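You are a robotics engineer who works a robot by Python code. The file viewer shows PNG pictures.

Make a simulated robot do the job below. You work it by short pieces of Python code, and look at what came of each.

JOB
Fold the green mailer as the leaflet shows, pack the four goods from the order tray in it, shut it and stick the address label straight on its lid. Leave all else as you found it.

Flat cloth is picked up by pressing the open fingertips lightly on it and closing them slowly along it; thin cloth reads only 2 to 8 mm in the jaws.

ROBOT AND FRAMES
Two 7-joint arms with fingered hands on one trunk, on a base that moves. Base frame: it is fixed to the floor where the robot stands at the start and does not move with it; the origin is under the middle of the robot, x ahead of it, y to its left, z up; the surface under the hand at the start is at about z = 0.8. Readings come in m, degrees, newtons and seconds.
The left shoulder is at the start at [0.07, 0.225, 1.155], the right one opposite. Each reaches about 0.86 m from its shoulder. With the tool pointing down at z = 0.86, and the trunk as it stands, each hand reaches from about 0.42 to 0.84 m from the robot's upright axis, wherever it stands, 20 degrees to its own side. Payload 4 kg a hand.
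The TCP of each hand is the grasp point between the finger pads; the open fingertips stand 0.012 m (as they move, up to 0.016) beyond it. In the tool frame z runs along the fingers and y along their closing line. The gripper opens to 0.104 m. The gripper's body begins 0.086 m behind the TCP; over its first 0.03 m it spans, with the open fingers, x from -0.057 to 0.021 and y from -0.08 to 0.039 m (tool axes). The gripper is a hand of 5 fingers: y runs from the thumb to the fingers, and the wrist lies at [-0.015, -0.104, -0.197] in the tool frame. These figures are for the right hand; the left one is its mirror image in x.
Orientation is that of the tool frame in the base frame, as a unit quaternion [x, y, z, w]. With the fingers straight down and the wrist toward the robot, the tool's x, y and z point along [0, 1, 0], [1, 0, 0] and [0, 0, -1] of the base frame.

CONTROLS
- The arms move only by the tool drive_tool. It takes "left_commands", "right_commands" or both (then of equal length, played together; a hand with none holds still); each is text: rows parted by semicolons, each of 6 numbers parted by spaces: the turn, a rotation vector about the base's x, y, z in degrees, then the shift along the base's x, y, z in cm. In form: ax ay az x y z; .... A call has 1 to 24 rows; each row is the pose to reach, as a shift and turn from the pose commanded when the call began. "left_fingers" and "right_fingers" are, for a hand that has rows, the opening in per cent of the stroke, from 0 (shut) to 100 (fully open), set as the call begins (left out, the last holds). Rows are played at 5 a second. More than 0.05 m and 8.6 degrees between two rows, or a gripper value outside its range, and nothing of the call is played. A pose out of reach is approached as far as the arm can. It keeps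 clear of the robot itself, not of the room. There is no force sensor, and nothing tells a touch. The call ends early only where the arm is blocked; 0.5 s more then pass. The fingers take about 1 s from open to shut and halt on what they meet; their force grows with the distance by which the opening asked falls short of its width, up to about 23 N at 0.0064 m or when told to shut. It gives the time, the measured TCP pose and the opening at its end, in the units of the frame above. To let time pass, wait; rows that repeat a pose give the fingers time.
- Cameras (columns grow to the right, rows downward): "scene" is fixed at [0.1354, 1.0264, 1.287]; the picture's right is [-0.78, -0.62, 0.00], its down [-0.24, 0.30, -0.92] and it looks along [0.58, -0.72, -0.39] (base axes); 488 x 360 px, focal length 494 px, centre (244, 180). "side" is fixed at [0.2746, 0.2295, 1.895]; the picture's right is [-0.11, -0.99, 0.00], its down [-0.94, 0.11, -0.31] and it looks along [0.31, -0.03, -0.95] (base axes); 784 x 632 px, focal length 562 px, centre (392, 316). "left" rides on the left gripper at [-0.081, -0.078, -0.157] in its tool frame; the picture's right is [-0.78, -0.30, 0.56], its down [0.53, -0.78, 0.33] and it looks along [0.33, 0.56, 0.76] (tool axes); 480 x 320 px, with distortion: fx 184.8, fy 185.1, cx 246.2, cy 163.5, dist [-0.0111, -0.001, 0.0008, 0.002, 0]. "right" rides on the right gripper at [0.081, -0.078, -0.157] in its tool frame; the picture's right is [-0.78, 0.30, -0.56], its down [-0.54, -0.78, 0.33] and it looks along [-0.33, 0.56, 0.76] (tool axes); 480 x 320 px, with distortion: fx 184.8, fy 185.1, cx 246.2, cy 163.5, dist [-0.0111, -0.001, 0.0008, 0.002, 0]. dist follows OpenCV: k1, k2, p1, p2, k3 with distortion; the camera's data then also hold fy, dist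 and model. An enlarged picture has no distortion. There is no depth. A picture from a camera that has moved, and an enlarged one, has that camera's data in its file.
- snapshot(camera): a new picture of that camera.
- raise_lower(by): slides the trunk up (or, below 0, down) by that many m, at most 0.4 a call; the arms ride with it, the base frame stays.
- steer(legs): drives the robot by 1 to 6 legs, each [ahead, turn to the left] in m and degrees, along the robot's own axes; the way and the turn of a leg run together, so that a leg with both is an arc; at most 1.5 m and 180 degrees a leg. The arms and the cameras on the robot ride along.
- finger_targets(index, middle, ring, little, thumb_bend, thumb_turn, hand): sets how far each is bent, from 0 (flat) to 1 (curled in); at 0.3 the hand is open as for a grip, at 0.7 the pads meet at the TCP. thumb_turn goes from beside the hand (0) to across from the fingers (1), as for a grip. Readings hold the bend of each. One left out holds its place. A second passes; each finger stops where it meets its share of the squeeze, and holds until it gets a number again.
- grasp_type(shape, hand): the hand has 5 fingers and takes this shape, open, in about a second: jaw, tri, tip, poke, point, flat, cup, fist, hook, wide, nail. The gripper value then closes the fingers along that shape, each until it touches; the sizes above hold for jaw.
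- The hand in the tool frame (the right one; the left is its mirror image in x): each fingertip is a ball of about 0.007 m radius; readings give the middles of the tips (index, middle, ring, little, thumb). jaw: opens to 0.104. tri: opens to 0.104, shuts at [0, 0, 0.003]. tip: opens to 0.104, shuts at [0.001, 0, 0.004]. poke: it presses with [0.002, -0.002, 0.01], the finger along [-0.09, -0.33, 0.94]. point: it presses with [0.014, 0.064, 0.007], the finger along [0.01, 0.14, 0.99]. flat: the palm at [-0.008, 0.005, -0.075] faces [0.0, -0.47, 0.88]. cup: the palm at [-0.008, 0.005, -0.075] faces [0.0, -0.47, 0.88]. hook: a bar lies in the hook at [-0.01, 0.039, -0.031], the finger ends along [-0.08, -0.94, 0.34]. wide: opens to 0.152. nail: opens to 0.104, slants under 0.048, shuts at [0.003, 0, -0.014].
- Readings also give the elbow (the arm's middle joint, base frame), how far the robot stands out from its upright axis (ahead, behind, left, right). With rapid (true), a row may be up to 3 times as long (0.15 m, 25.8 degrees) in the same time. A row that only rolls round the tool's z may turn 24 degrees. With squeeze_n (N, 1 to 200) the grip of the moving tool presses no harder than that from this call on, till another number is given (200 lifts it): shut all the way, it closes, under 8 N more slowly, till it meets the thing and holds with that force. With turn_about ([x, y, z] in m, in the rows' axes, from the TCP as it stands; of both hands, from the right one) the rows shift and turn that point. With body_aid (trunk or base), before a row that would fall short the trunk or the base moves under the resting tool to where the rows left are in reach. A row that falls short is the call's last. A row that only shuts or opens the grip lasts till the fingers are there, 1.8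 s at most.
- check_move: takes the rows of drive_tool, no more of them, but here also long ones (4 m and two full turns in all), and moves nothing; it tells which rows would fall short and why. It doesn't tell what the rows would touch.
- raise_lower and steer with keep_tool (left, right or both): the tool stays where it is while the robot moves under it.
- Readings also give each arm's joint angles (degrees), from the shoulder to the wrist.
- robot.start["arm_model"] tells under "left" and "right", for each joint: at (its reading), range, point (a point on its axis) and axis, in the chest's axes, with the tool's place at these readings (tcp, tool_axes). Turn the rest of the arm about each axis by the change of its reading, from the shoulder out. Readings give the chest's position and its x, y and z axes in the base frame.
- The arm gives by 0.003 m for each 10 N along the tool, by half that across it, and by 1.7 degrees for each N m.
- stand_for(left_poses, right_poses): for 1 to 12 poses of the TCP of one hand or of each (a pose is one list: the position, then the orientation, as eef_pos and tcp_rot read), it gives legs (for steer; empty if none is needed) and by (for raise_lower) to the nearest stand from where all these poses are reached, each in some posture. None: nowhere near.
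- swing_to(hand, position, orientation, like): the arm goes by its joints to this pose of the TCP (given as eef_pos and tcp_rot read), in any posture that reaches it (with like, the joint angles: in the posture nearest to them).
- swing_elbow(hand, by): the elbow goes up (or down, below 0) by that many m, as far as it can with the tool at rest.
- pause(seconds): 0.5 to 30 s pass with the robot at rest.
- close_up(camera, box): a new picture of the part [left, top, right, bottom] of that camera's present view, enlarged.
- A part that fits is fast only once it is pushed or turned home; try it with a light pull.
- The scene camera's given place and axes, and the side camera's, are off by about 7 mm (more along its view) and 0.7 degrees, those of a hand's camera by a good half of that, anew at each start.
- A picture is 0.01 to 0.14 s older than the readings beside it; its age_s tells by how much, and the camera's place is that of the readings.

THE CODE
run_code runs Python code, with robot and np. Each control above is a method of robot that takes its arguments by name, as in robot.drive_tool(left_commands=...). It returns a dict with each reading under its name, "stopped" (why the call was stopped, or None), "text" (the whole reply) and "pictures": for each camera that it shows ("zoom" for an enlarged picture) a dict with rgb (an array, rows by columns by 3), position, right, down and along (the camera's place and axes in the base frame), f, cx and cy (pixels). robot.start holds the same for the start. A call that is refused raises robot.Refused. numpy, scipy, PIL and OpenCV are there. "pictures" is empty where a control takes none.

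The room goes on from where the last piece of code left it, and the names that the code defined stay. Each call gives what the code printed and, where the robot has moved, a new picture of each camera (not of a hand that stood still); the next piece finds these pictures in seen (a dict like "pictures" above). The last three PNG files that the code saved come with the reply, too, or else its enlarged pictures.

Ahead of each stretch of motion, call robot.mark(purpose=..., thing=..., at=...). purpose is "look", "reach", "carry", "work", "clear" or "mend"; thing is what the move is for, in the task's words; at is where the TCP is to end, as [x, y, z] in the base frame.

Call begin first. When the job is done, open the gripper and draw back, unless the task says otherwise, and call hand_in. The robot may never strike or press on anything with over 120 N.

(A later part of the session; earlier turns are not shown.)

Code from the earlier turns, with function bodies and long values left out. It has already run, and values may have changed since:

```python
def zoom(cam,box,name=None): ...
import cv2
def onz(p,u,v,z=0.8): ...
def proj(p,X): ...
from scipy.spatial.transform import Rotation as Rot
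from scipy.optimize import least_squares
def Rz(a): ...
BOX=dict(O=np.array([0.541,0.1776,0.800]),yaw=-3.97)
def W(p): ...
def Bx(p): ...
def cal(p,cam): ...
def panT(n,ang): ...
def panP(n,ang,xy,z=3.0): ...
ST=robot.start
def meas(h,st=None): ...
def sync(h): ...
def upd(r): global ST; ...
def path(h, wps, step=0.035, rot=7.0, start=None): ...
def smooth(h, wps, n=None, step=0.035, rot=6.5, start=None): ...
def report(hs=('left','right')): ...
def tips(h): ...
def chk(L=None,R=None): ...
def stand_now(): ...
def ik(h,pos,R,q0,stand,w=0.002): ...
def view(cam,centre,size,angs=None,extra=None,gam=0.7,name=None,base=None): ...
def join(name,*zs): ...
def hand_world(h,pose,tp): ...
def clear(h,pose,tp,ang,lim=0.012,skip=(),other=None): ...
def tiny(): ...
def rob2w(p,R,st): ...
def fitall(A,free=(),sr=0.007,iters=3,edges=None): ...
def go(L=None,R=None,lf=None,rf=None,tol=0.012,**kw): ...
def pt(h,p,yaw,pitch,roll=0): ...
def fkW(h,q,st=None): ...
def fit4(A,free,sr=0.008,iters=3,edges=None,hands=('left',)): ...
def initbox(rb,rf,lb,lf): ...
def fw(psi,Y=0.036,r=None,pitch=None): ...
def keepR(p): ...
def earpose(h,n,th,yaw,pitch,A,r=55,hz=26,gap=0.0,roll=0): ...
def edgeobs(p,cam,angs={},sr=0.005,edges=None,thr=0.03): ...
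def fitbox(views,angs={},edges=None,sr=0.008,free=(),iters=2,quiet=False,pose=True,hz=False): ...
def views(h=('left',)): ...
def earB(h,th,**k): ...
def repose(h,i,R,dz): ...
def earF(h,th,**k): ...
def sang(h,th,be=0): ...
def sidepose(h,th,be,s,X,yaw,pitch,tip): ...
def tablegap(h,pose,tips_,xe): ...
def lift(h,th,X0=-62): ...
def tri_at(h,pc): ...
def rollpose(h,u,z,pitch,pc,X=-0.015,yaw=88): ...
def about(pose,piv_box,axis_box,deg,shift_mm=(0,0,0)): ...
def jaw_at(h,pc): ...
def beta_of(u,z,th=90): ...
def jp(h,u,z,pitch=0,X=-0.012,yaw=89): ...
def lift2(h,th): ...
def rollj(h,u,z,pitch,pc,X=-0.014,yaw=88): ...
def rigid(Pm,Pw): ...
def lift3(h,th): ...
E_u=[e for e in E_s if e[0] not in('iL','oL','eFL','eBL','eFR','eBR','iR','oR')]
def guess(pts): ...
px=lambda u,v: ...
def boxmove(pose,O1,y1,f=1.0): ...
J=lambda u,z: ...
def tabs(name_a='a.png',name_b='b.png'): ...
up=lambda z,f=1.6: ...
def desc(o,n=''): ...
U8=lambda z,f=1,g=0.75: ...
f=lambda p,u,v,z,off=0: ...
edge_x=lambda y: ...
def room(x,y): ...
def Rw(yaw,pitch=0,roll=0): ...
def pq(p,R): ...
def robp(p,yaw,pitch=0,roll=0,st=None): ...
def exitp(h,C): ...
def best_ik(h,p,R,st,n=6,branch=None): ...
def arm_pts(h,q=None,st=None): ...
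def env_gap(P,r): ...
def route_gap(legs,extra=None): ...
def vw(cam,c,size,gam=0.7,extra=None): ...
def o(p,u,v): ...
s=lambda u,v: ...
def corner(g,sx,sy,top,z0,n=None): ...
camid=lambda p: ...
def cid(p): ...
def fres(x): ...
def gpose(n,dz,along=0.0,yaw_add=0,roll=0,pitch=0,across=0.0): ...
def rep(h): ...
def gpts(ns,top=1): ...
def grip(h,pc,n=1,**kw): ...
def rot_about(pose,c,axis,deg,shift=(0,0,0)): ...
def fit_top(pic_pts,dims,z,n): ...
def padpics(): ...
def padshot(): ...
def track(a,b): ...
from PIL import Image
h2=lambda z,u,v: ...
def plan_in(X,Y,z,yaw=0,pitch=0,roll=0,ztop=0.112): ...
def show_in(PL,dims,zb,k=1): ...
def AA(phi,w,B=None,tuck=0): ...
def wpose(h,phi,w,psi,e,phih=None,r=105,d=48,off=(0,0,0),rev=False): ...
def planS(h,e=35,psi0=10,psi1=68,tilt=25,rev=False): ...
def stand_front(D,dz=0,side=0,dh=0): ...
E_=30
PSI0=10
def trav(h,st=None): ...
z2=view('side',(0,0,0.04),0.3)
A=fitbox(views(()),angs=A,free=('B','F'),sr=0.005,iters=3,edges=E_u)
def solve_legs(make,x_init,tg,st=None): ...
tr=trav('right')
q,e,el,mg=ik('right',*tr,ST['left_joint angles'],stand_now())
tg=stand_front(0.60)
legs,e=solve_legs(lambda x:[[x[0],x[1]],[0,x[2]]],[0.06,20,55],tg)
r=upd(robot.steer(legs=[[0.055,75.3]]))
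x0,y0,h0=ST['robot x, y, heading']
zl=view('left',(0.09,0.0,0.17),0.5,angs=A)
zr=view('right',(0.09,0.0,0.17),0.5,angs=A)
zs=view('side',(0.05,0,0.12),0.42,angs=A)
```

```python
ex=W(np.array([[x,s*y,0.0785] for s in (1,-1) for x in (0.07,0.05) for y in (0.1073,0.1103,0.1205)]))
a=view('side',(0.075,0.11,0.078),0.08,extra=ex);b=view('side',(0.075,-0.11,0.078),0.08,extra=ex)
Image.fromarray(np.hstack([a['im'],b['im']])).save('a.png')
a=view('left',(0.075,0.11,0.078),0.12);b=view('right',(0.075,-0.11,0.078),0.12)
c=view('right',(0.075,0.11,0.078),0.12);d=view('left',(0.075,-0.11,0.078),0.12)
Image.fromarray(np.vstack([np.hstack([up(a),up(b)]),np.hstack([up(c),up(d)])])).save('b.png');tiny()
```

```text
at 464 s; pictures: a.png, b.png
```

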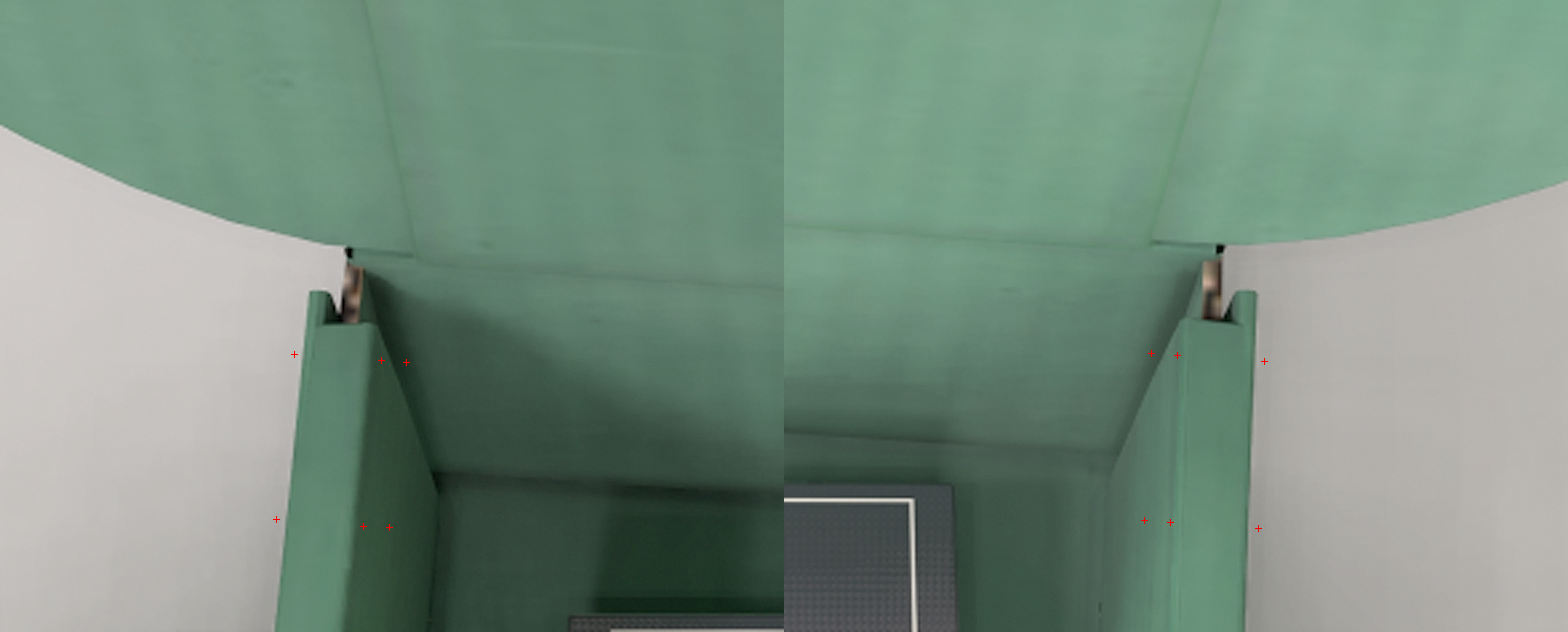

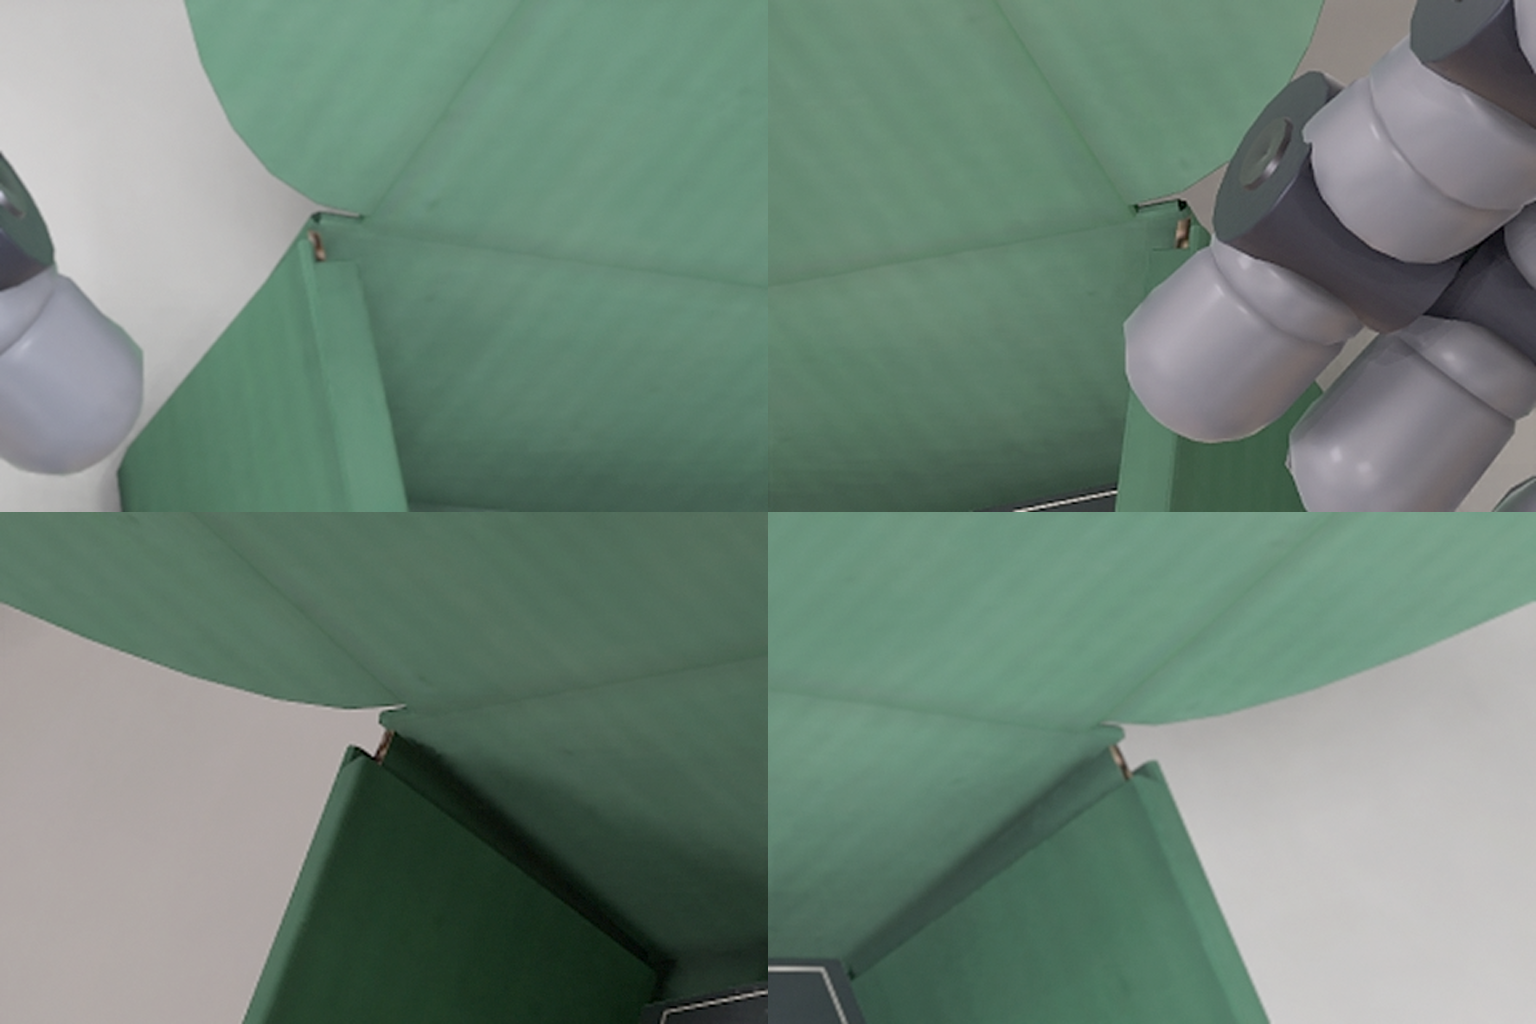

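```python
PH0=180-A['B']-A['lid'];print(PH0)
HS=('left','right');SG={'left':1,'right':-1}
GW={h:wpose(h,PH0,1.5,PSI0,E_,r=104,d=49) for h in HS}
AP={}
for h in HS:
    g=GW[h];pre=(g[0]-0.035*g[1][:,2],g[1])
    AP[h]=smooth(h,[(W((0.06,SG[h]*0.245,0.225)),g[1]),(g[0]-0.075*g[1][:,2],g[1]),pre],n=8)+path(h,[(g[0],g[1],0.012)],start=pre)
    print(h,[clear(h,x,tri_at(h,35),A,lim=0.016) for x in AP[h]])
def foldposes(h,ws,psi1=72,wend=95,back=6):
    return [wpose(h,PH0+2*w/wend,w,PSI0+(psi1-PSI0)*min(1,w/85),E_,r=104,d=49,off=(back*min(1,w/40),0,0)) for w in ws]
FP={h:foldposes(h,np.linspace(10,95,11)) for h in HS}
TP={h:[wpose(h,ph,95,72,E_,PH0-(PH0-ph)*0.3,r=104,d=49,off=(6,0,0)) for ph in np.linspace(88,38,8)] for h in HS}
for pl,pr,w in zip(FP['left'][-3:]+TP['left'][1::2],FP['right'][-3:]+TP['right'][1::2],[(PH0,78),(PH0,86),(PH0,95),(81,95),(67,95),(52,95),(38,95)]):
    print((Bx(pl[0])*1e3).round(),(Bx(pl[0]+pl[1]@[0.015,-0.104,-0.197])*1e3).round(),clear('left',pl,tri_at('left',3),AA(*w),lim=0.012,skip=('wL',),other=hand_world('right',pr,tri_at('right',3))))
chk(L=AP['left'][1::2]+FP['left']+TP['left'],R=AP['right'][1::2]+FP['right']+TP['right'])
```

```text
95.93655698345489
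left ['', '', '', '', '', '', '', '', 'wL/t0:15', 'wL/t1:15', '']
right ['', '', '', '', '', '', '', '', 'wR/t0:15', 'wR/t1:15', '']
[ 55. 120. 185.] [-137.   94.  297.] 
[ 54. 113. 186.] [-134.   69.  298.] 
[ 54. 105. 186.] [-134.   61.  298.] HAND:wrist/wrist:39
[ 20. 105. 171.] [-180.   61.  261.] HAND:wrist/wrist:39
[ -4. 105. 152.] [-210.   61.  227.] HAND:wrist/wrist:39
[-20. 105. 128.] [-231.   61.  188.] HAND:wrist/wrist:39
[-30. 105. 101.] [-245.   61.  145.] oL/f3:1 oL/t3:3 sL/f2:3 sL/t2:4 sL/t1:5 oL/f2:5 sL/f3:5
every row is in reach
left fingertips at the last pose, as now bent (base frame): [[0.476, 0.343, 0.903], [0.416, 0.338, 0.91], [0.402, 0.343, 0.897], [0.394, 0.346, 0.888], [0.448, 0.293, 0.9]]
right fingertips at the last pose, as now bent (base frame): [[0.431, 0.083, 0.909], [0.426, 0.081, 0.893], [0.418, 0.079, 0.878], [0.4, 0.075, 0.87], [0.42, 0.145, 0.9]]
at 464 s; pictures: scene, side
```

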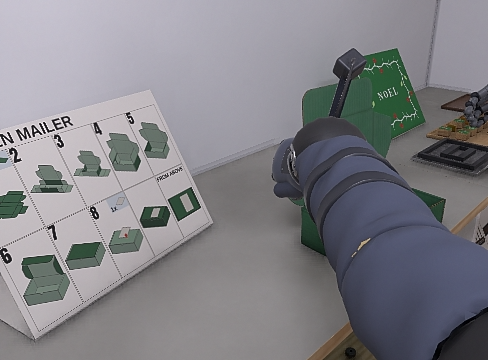

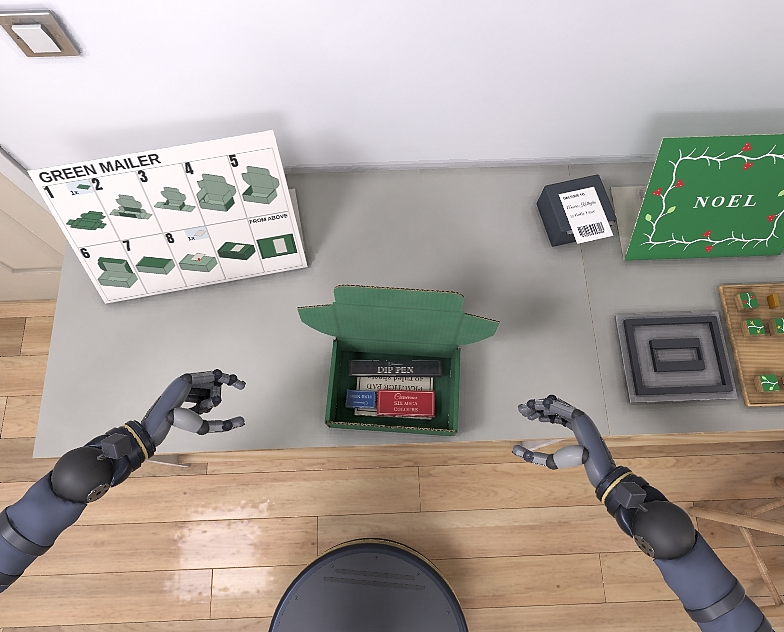

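```python
robot.mark(purpose="reach",thing="lid wings of the mailer",at=list(GW['left'][0]))
for h in HS: upd(robot.grasp_type(shape='tri',hand=h))
ok=go(L=AP['left'],R=AP['right'],lf=30,rf=30,squeeze_n=200);report()
for h in HS: print(tips(h)[[0,1,4]],(Bx(GW[h][0])*1e3).round(1))
def wshots(c=(0.06,0,0.17),size=0.46,angs=None,hs=0.2):
    zs=view('side',c,size,angs=angs);zl=view('left',Bx(meas('left')[0])+[0,-0.02,-0.03],hs,angs=angs);zr=view('right',Bx(meas('right')[0])+[0,0.02,-0.03],hs,angs=angs)
    Image.fromarray(zs['im']).save('a.png');Image.fromarray(join(up(zl),up(zr)) if False else np.hstack([up(zl),up(zr)])).save('b.png');return zs,zl,zr
_=wshots();tiny()
```

```text
left tcp(box) [ 94.3 157.8 178.8] err mm [-1.2 -0.9 -0.4] deg [-0.3 -0.2  0.1] w 0.029 q [ 58  46 -56  87  79 -36  63] el [0.26 0.73 1.04]
right tcp(box) [  93.3 -159.1  181.2] err mm [-2.   0.1  2. ] deg [-0.3 -0.  -0.2] w 0.0314 q [ 59  48 -57  84  88 -37  53] el [ 0.08 -0.17  1.05]
t 468.4 chest z 1.1621
[[117.7 153.2 182.8]
 [116.2 162.6 166.5]
 [ 71.5 150.6 179.7]] [ 95.3 158.9 179.2]
[[ 116.9 -155.3  184.7]
 [ 115.  -163.7  168.6]
 [  69.8 -152.1  182.8]] [  95.3 -158.9  179.2]
at 468 s; pictures: scene, right, left, side, a.png, b.png
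```

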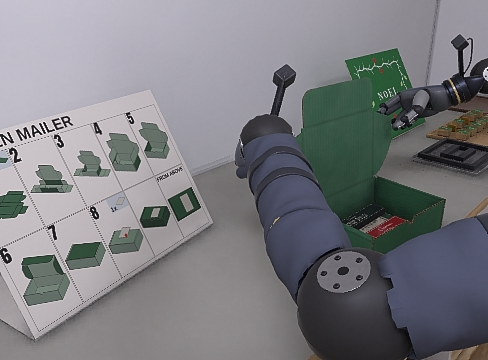

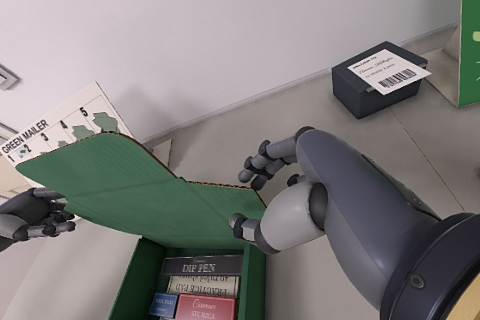

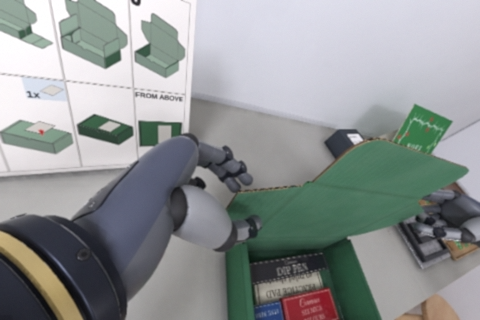

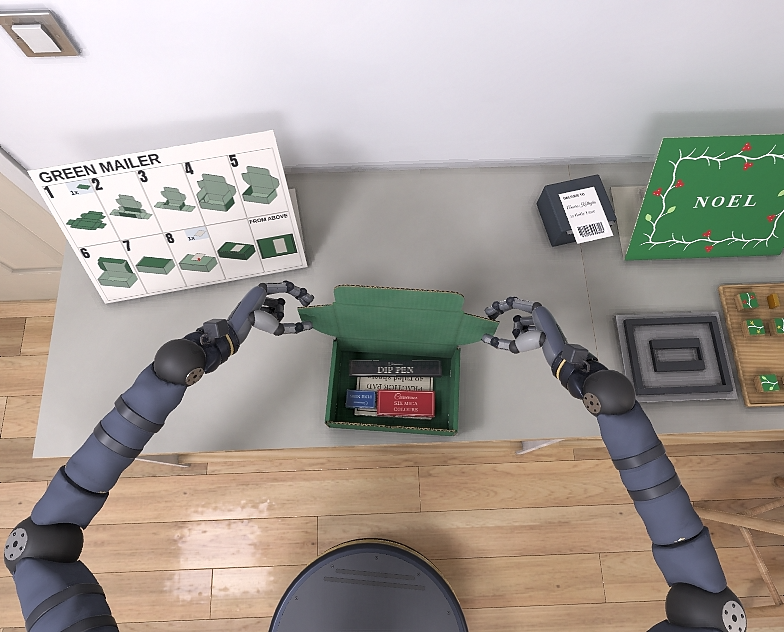

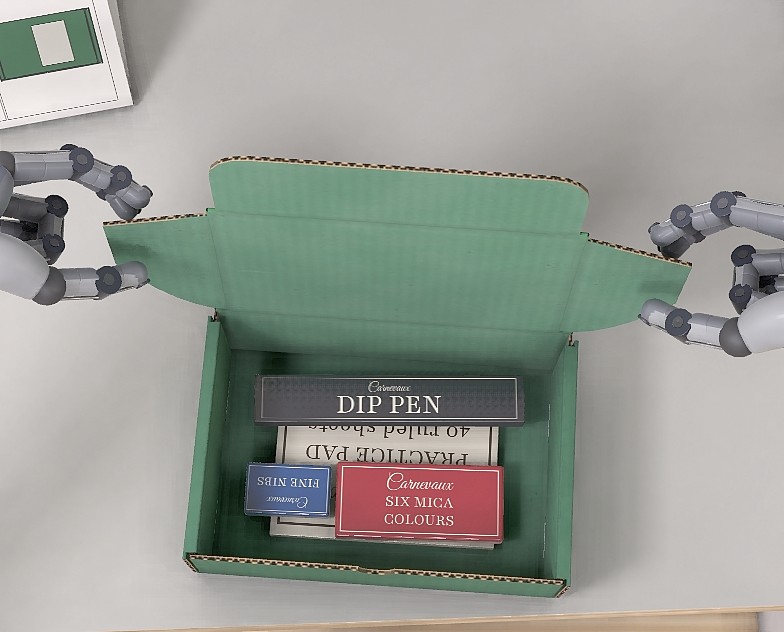

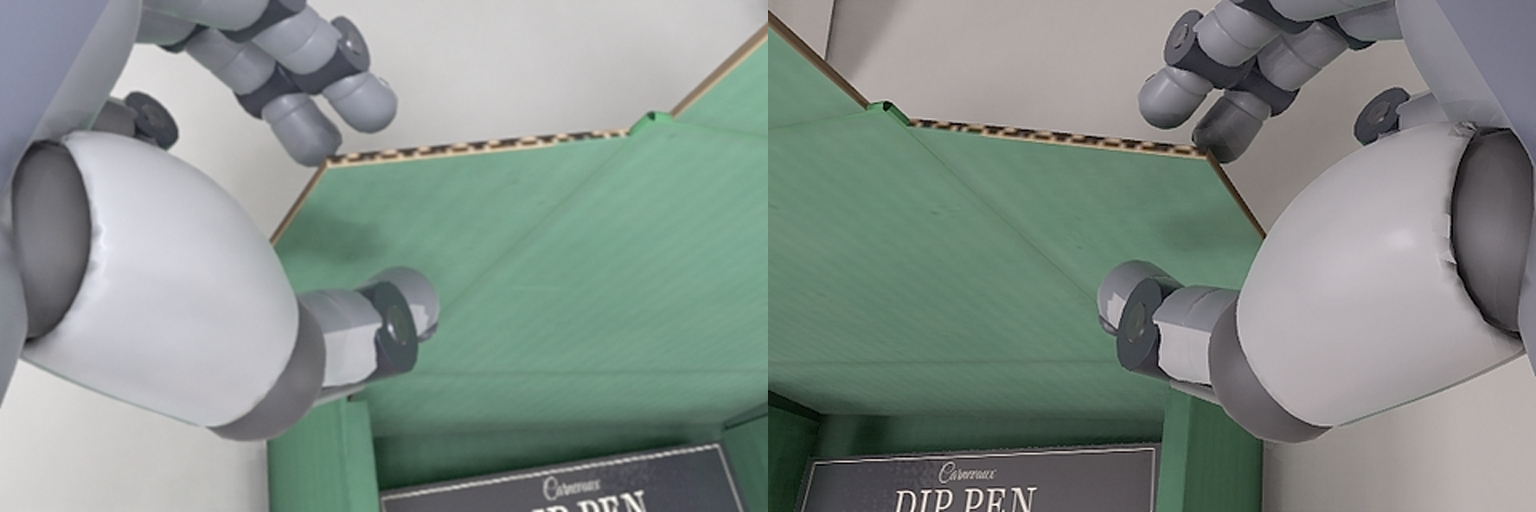

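```python
robot.mark(purpose="work",thing="lid wings of the mailer",at=list(FP['left'][-1][0]))
z0_='0 0 0 0 0 0'
upd(robot.drive_tool(left_commands=z0_,right_commands=z0_,left_fingers=0,right_fingers=0))
for h in HS: print(h,ST[h+'_width'],tips(h)[[0,1,4]])
ws=np.linspace(8,52,6)
ok=go(L=foldposes('left',ws),R=foldposes('right',ws));report()
for h in HS: print(h,ST[h+'_width'],tips(h)[[0,1,4]],np.array(ST[h+'_fingertips'])[[0,1,4]])
_=wshots(angs=None);tiny()
```

```text
left 0.0 [[ 99.8 151.1 186.9]
 [ 98.  161.  170.6]
 [ 86.8 154.1 181. ]]
right 0.0001 [[  98.3 -152.9  187.1]
 [  97.7 -160.9  171.8]
 [  85.6 -156.1  180.8]]
left tcp(box) [ 62.1 146.5 184.6] err mm [-1.   6.4  0.8] deg [ 0.  -0.4  0.8] w 0.0 q [ 51  38 -54 112  14 -76 129] el [0.27 0.69 1.  ]
right tcp(box) [  66.  -143.2  184.9] err mm [ 1.3 -3.1  1.1] deg [-0.1 -0.3 -0.4] w 0.0001 q [ 54  44 -56 111  19 -70 129] el [ 0.09 -0.15  1.02]
t 472.2 chest z 1.1603
left 0.0 [[ 71.9 143.8 189.6]
 [ 63.2 152.9 174.9]
 [ 59.6 138.8 183.7]] [[-0.0096  0.0041  0.0045]
 [ 0.0095  0.0063  0.0025]
 [-0.0006 -0.0073  0.0034]]
right 0.0001 [[  74.3 -142.1  188.7]
 [  67.2 -147.4  173.9]
 [  62.4 -137.5  183.7]] [[ 0.0074  0.0044  0.0033]
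 [-0.0098  0.0048  0.0045]
 [-0.0008 -0.0065  0.0019]]
at 472 s; pictures: scene, right, left, side, a.png, b.png
```

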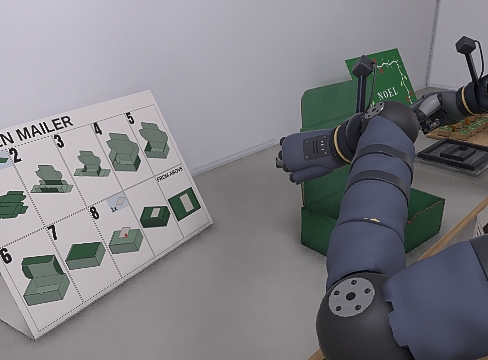

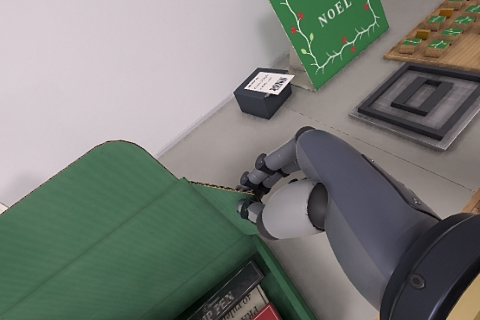

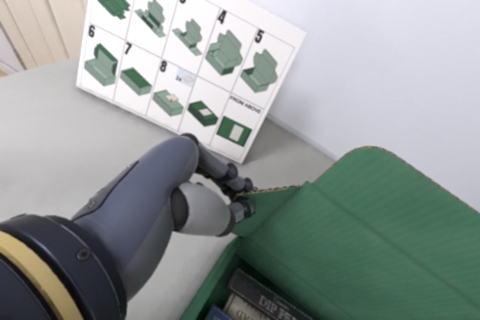

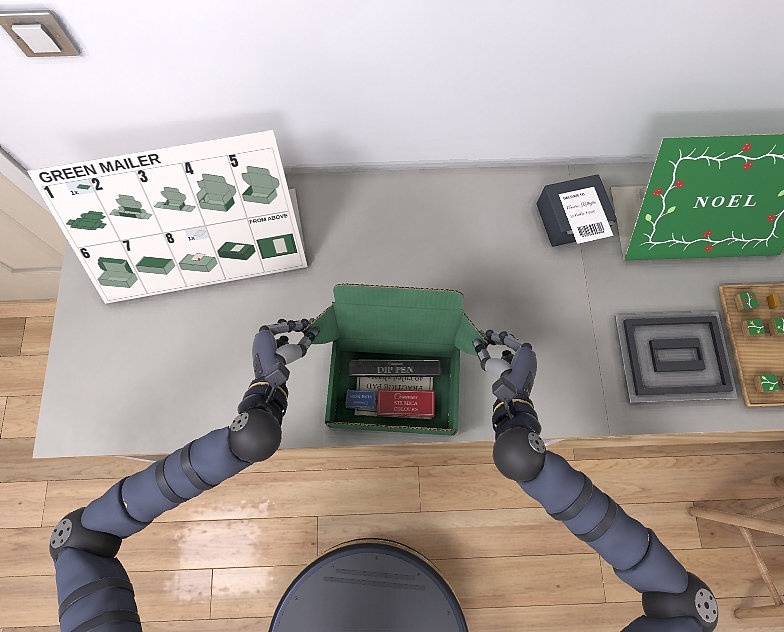

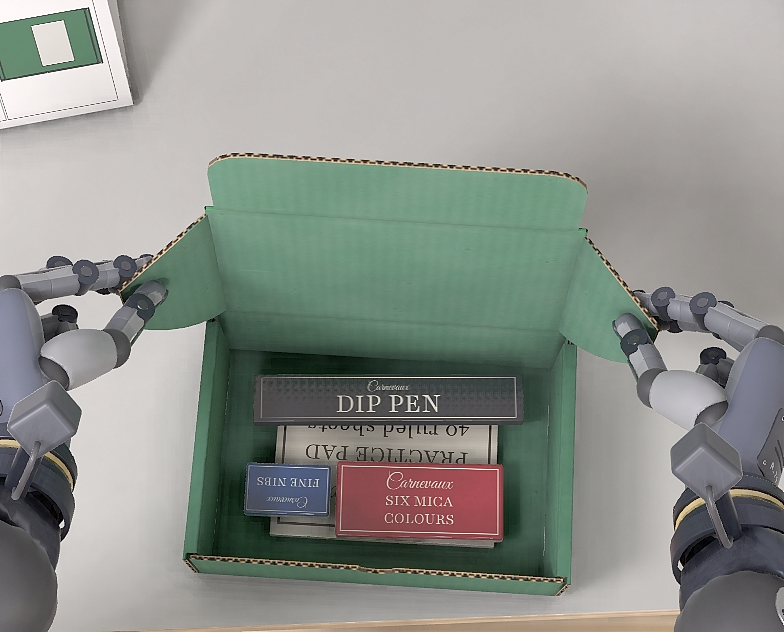

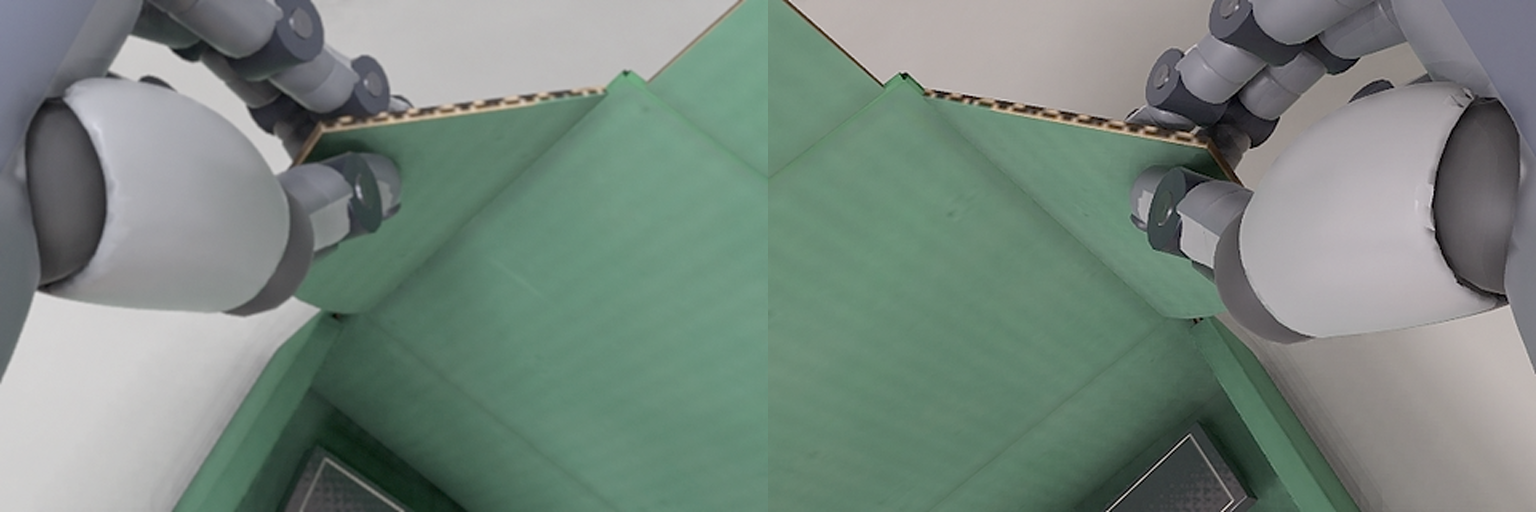

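```python
print(E_u)
def fit_pts(obs,angs,free,pose=False):
    # obs: (pic,u,v,panel,(x,y),z)
    O0=BOX['O'].copy();y0=BOX['yaw']
    def f(x):
        a=dict(angs);a.update({n:angs[n]+x[3+i] for i,n in enumerate(free)});R=Rz(y0+x[2]);r=[x[:3]*(0.3 if pose else 1e3),x[3:]*0.01]
        for p,u,v,n,xy,z in obs:
            X=O0+[x[0]/1e3,x[1]/1e3,0]+panP(n,a,[xy],z)[0]@R.T
            r.append((proj(p,X[None])[0]-[u,v])*np.linalg.norm(X-p['position'])/p['f']*1e3)
        return np.concatenate(r)
    s=least_squares(f,np.zeros(3+len(free)));a=dict(angs);a.update({n:angs[n]+s.x[3+i] for i,n in enumerate(free)})
    print({n:round(a[n],1) for n in free},'phi %.1f'%(180-a['B']-a['lid']),'pose',s.x[:3].round(1),'res',np.abs(s.fun[3+len(free):]).round(1))
    return a
zs=_[0]
A2=fit_pts([(zs,122,295,'wL',(270.6,171),3),(zs,657,328,'wR',(270.6,-171),3),(zs,206,211,'lid',(299.7,107.8),3),(zs,584,233,'lid',(299.7,-107.8),3)],AA(96,50),('lid','wL','wR'))
```

```text
[('tuck', (366, -80), (366, 80)), ('F', (-149.5, -110), (-149.5, -15)), ('F', (-149.5, 15), (-149.5, 110)), ('tuck', (303, 102.5), (345, 102.5)), ('wL', (292, 107.3), (270.6, 171)), ('wL', (270.6, 171), (215.4, 171)), ('tuck', (303, -102.5), (345, -102.5)), ('wR', (292, -107.3), (270.6, -171)), ('wR', (270.6, -171), (215.4, -171)), ('wL', (215.4, 171), (187, 154)), ('wR', (215.4, -171), (187, -154))]
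{'lid': np.float64(-1.2), 'wL': np.float64(43.6), 'wR': np.float64(44.5)} phi 96.5 pose [0. 0. 0.] res [0.8 0.7 2.1 2.4 0.8 1.8 2.9 0.5]
at 472 s; pictures: none, as the robot has not moved
```

```python
ws=np.linspace(60,97,6)
ok=go(L=foldposes('left',ws),R=foldposes('right',ws));report()
for h in HS: print(h,ST[h+'_width'],tips(h)[[0,1,4]],np.array(ST[h+'_fingertips'])[[0,1,4]])
S_=wshots(angs=None);tiny()
```

```text
left tcp(box) [ 53.8 108.5 185.8] err mm [0.2 4.9 0. ] deg [-0.2 -0.4  1.2] w 0.0 q [  55   19  -60  105   -3 -107  141] el [0.29 0.58 0.99]
right tcp(box) [  54.3 -107.9  188. ] err mm [-1.  -4.2  2.2] deg [-0.1 -0.6 -1.2] w 0.0001 q [  57   25  -62  107    2 -104  143] el [ 0.16 -0.07  1.  ]
t 474.0 chest z 1.1631
left 0.0 [[ 64.7 110.3 191. ]
 [ 51.5 113.1 178.1]
 [ 55.   99.4 185.7]] [[-0.0103  0.0047  0.0046]
 [ 0.0081  0.0041  0.0018]
 [-0.0019 -0.0083  0.0033]]
right 0.0001 [[  62.7 -111.   190.7]
 [  51.8 -111.6  177.5]
 [  55.   -98.5  187.8]] [[ 0.0067  0.0053  0.004 ]
 [-0.0103  0.0033  0.0035]
 [ 0.0016 -0.0088  0.0031]]
at 474 s; pictures: scene, right, left, side, a.png, b.png
```

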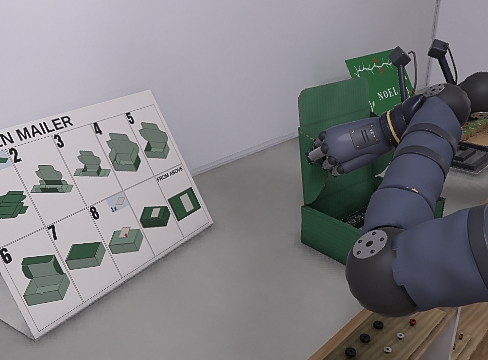

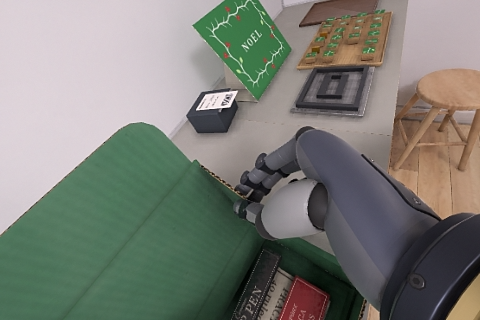

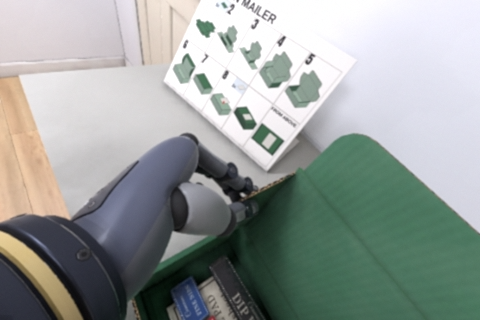

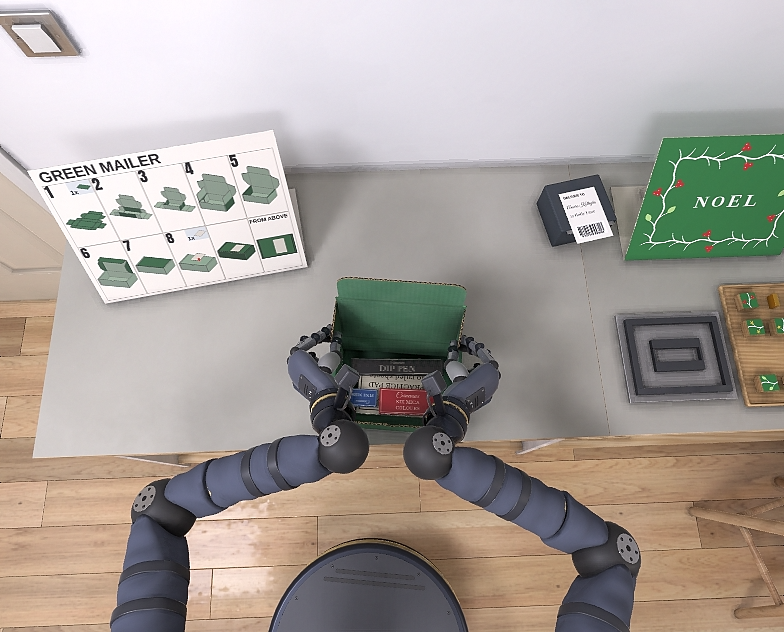

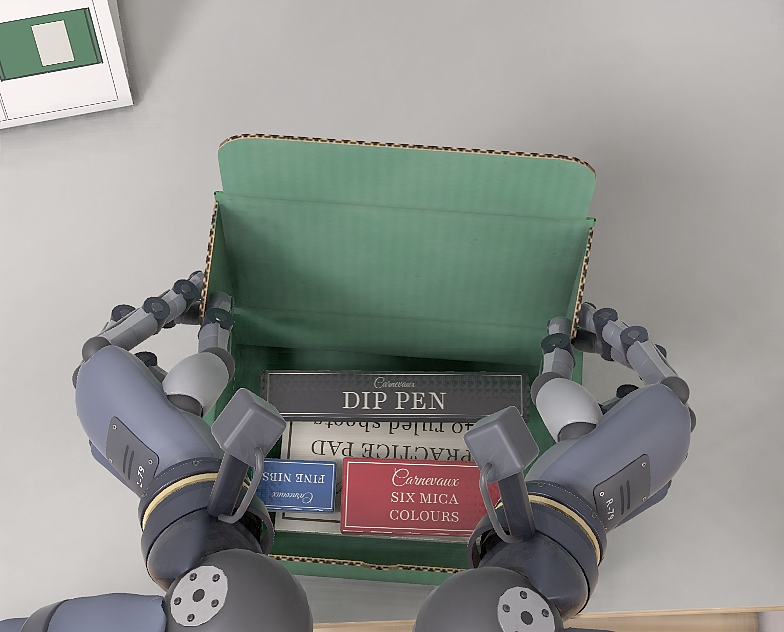

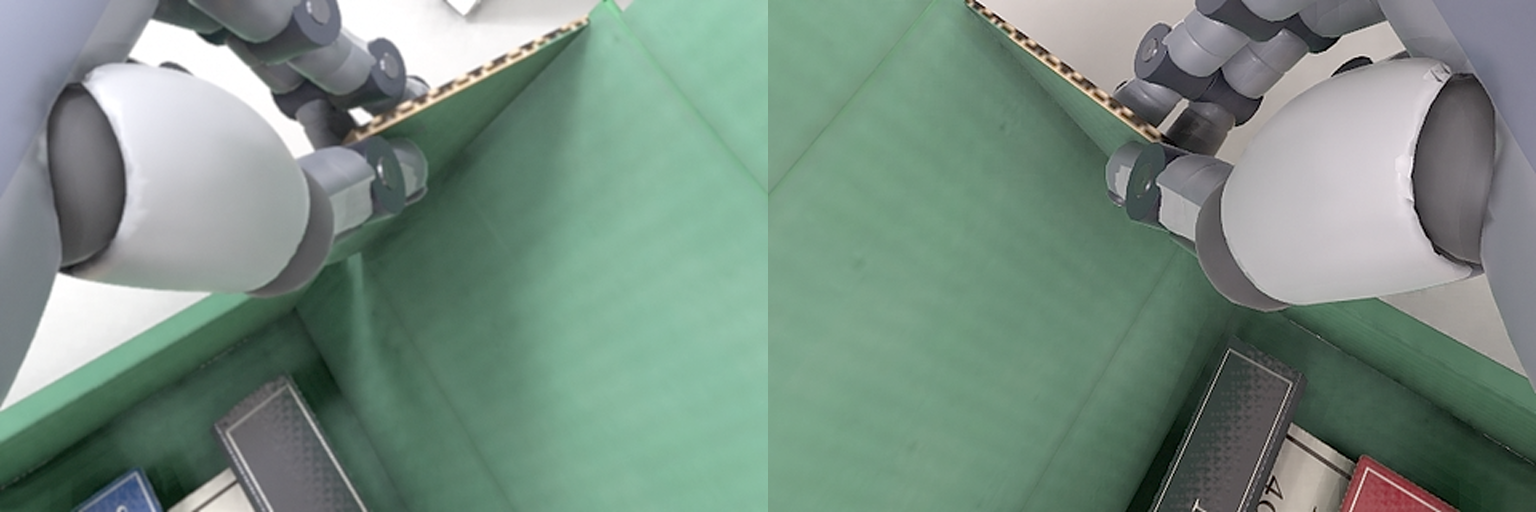

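```python
E_t=[e for e in E_u if e[0] in('tuck','F')]
A3=dict(A);A3.update(wL=90,wR=90,lid=-4.0)
VV=[('side',zoom('side',[300,260,410,349])),('side',zoom('side',[390,260,500,349])),('side',zoom('side',[330,380,460,470])),('scene',zoom('scene',[270,60,420,171])),('left',zoom('left',[260,110,480,257])),('right',zoom('right',[0,100,220,247]))]
E_b=E_t+[('oL',(-70,117.5),(70,117.5))]
O_prev=BOX['O'].copy()
A3=fitbox(VV+[('scene',zoom('scene',[280,180,410,276]))],angs=A3,free=('B','lid','F'),sr=0.008,iters=3,edges=E_t);print((BOX['O']-O_prev)*1e3)
a=view('side',(0.07,0.11,0.17),0.14,angs=A3);b=view('side',(0.07,-0.11,0.17),0.14,angs=A3)
Image.fromarray(np.hstack([a['im'],b['im']])).save('a.png')
c=view('scene',(0.06,0.11,0.13),0.3,angs=A3);Image.fromarray(up(c,2)).save('b.png')
Image.fromarray(np.hstack([a['rgb'],b['rgb']])).save('c.png')
```

```text
box [0.4773 0.2055 0.8005] -10.24 n [17, 18, 9, 23, 15, 16, 0] med 0.16 B=89.9(0) lid=-9.2(0) F=90.1(9) 
[ 6.4178 -4.8879  0.    ]
at 474 s; pictures: a.png, b.png, c.png
```

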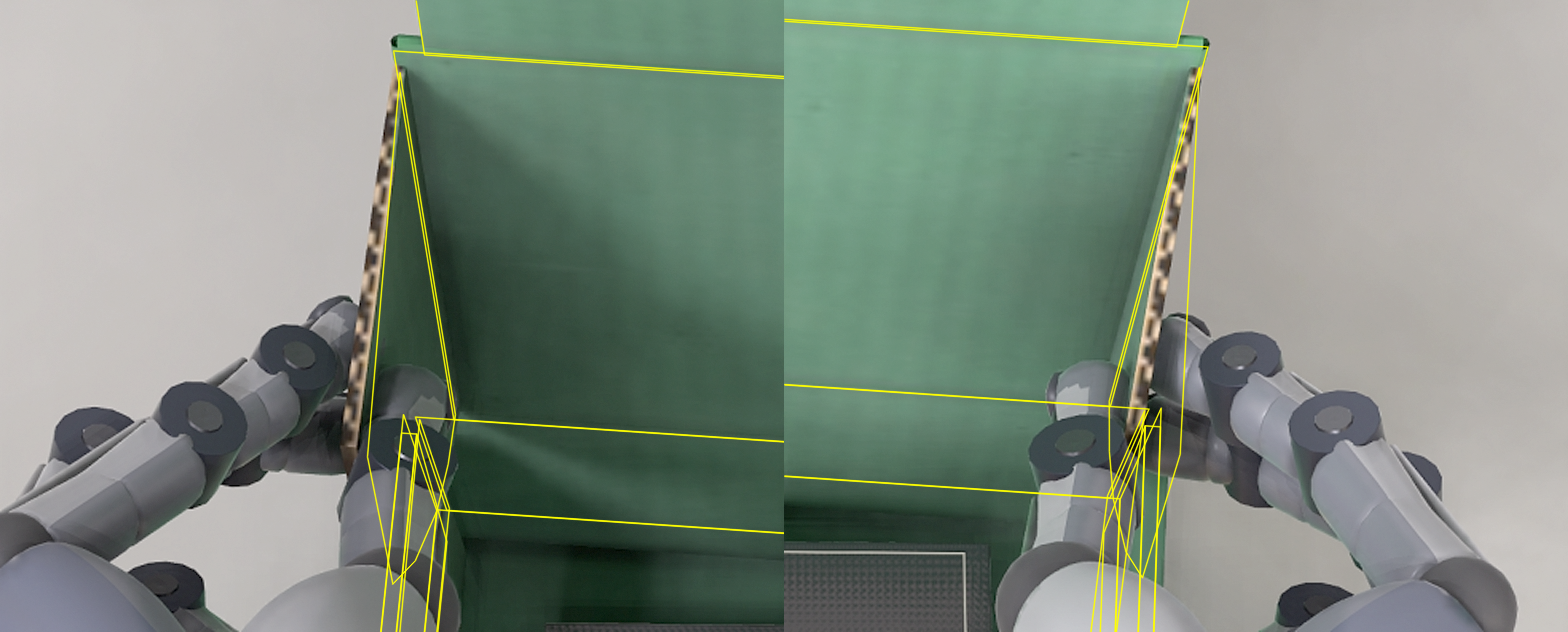

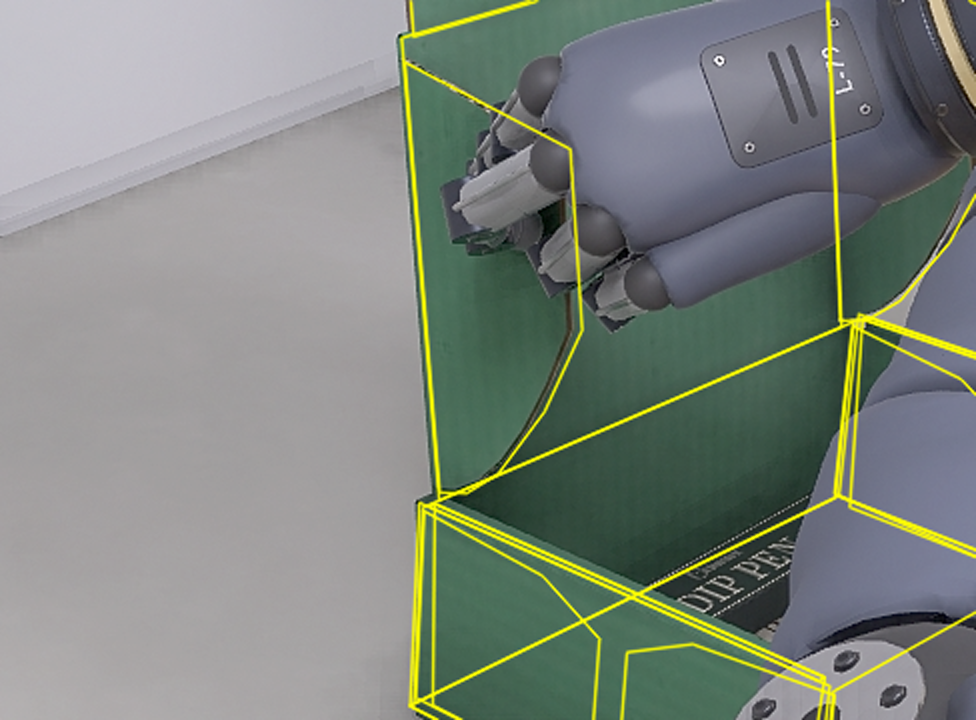

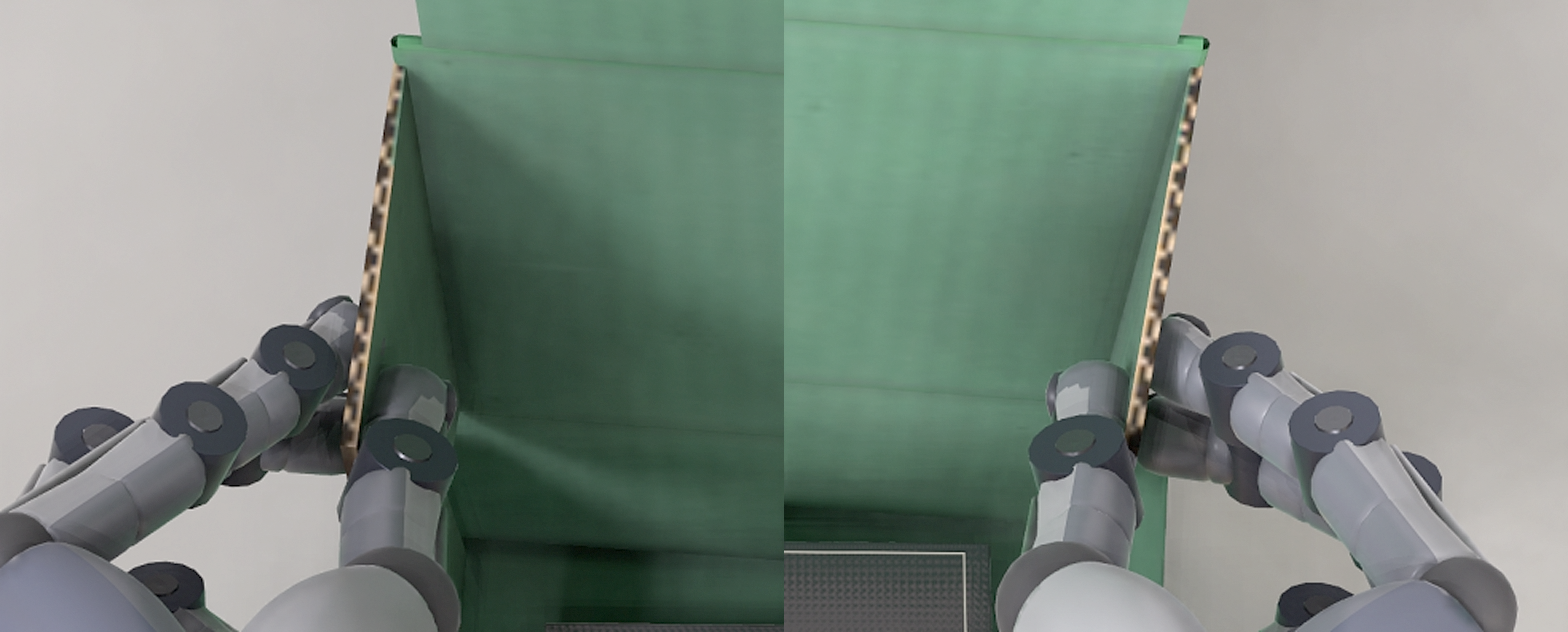

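```python
BOX['O']=np.array([0.4709,0.2104,0.8005]);BOX['yaw']=-10.38
def goods_shot():
    z=zoom('side',[335,335,465,440]);return cal(z,'side')
# reference: the enlarged overhead picture taken after packing (z2), tracked features of the goods
GREF=z2;GO=(np.array([0.4705,0.2106,0.8005]),-10.35)
def base_from_goods(z=None,show=False):
    z=z or view('side',(0,0,0.04),0.3)
    ga,gb=[cv2.cvtColor(np.asarray(x['raw']).astype(np.uint8),cv2.COLOR_RGB2GRAY) for x in (GREF,z)]
    sift=cv2.SIFT_create();m=np.zeros_like(ga);m[175:250,175:625]=255;m[322:448,312:590]=255;m[325:408,158:300]=255
    ka,da=sift.detectAndCompute(ga,m);kb,db=sift.detectAndCompute(gb,None)
    ms=[a for a,b in cv2.BFMatcher().knnMatch(da,db,k=2) if a.distance<0.7*b.distance]
    zz=lambda v:0.8287 if v<260 else 0.825
    Pa=np.array([onz(GREF,*(np.array(ka[x.queryIdx].pt)+0.5),zz(ka[x.queryIdx].pt[1])) for x in ms]);Pb=np.array([onz(z,*(np.array(kb[x.trainIdx].pt)+0.5),zz(ka[x.queryIdx].pt[1])) for x in ms])
    Pm=((Pa-GO[0])@Rz(GO[1]))[:,:2]
    M,inl=cv2.estimateAffinePartial2D((Pm*1e3).astype(np.float32),(Pb[:,:2]*1e3).astype(np.float32),ransacReprojThreshold=0.8);k=inl.ravel()>0
    y,t,e=rigid(Pm[k],Pb[k,:2]);print('goods fit',t.round(4),round(y,2),k.sum(),round(e*1e3,2));return np.r_[t,0.8005],y
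O_,y_=base_from_goods();BOX['O']=O_+[0.0004,-0.0002,0];BOX['yaw']=y_-0.03
A3.update(B=85,lid=-4,F=94)
A3=fitbox(VV,angs=A3,free=('B','lid','F'),sr=0.006,iters=3,edges=E_t,pose=False)
print(180-A3['B']-A3['lid'])
for h in HS:
    n='wL' if h=='left' else 'wR';a=dict(A3);a.update(wL=88,wR=96);R,t=panT(n,a);q=(tips(h)[[0,1,4]]/1e3-t)@R*1e3;print(h,np.c_[q[:,0]-149.5,np.abs(q[:,1])-107.3,q[:,2]].round(1))
report()
```

```text
goods fit [0.4728 0.2068] -10.48 100 0.37
box [0.4732 0.2066 0.8005] -10.51 n [17, 18, 9, 23, 15, 16] med 0.15 B=86.3(0) lid=-5.5(0) F=93.4(9) 
99.1915828988578
left [[111.8  39.8  -2.1]
 [ 96.9  50.7  -4.4]
 [105.   48.    9.2]]
right [[111.2  40.6  -1.6]
 [ 96.5  49.2  -3.1]
 [107.2  49.1  10.1]]
left tcp(box) [ 50.5 111.9 185.8] err mm [0.2 4.9 0. ] deg [-0.2 -0.4  1.2] w 0.0 q [  55   19  -60  105   -3 -107  141] el [0.29 0.58 0.99]
right tcp(box) [  51.5 -104.5  188. ] err mm [-1.  -4.2  2.2] deg [-0.1 -0.6 -1.2] w 0.0001 q [  57   25  -62  107    2 -104  143] el [ 0.16 -0.07  1.  ]
t 474.0 chest z 1.1631
at 474 s; pictures: 1682_zoom.png
```

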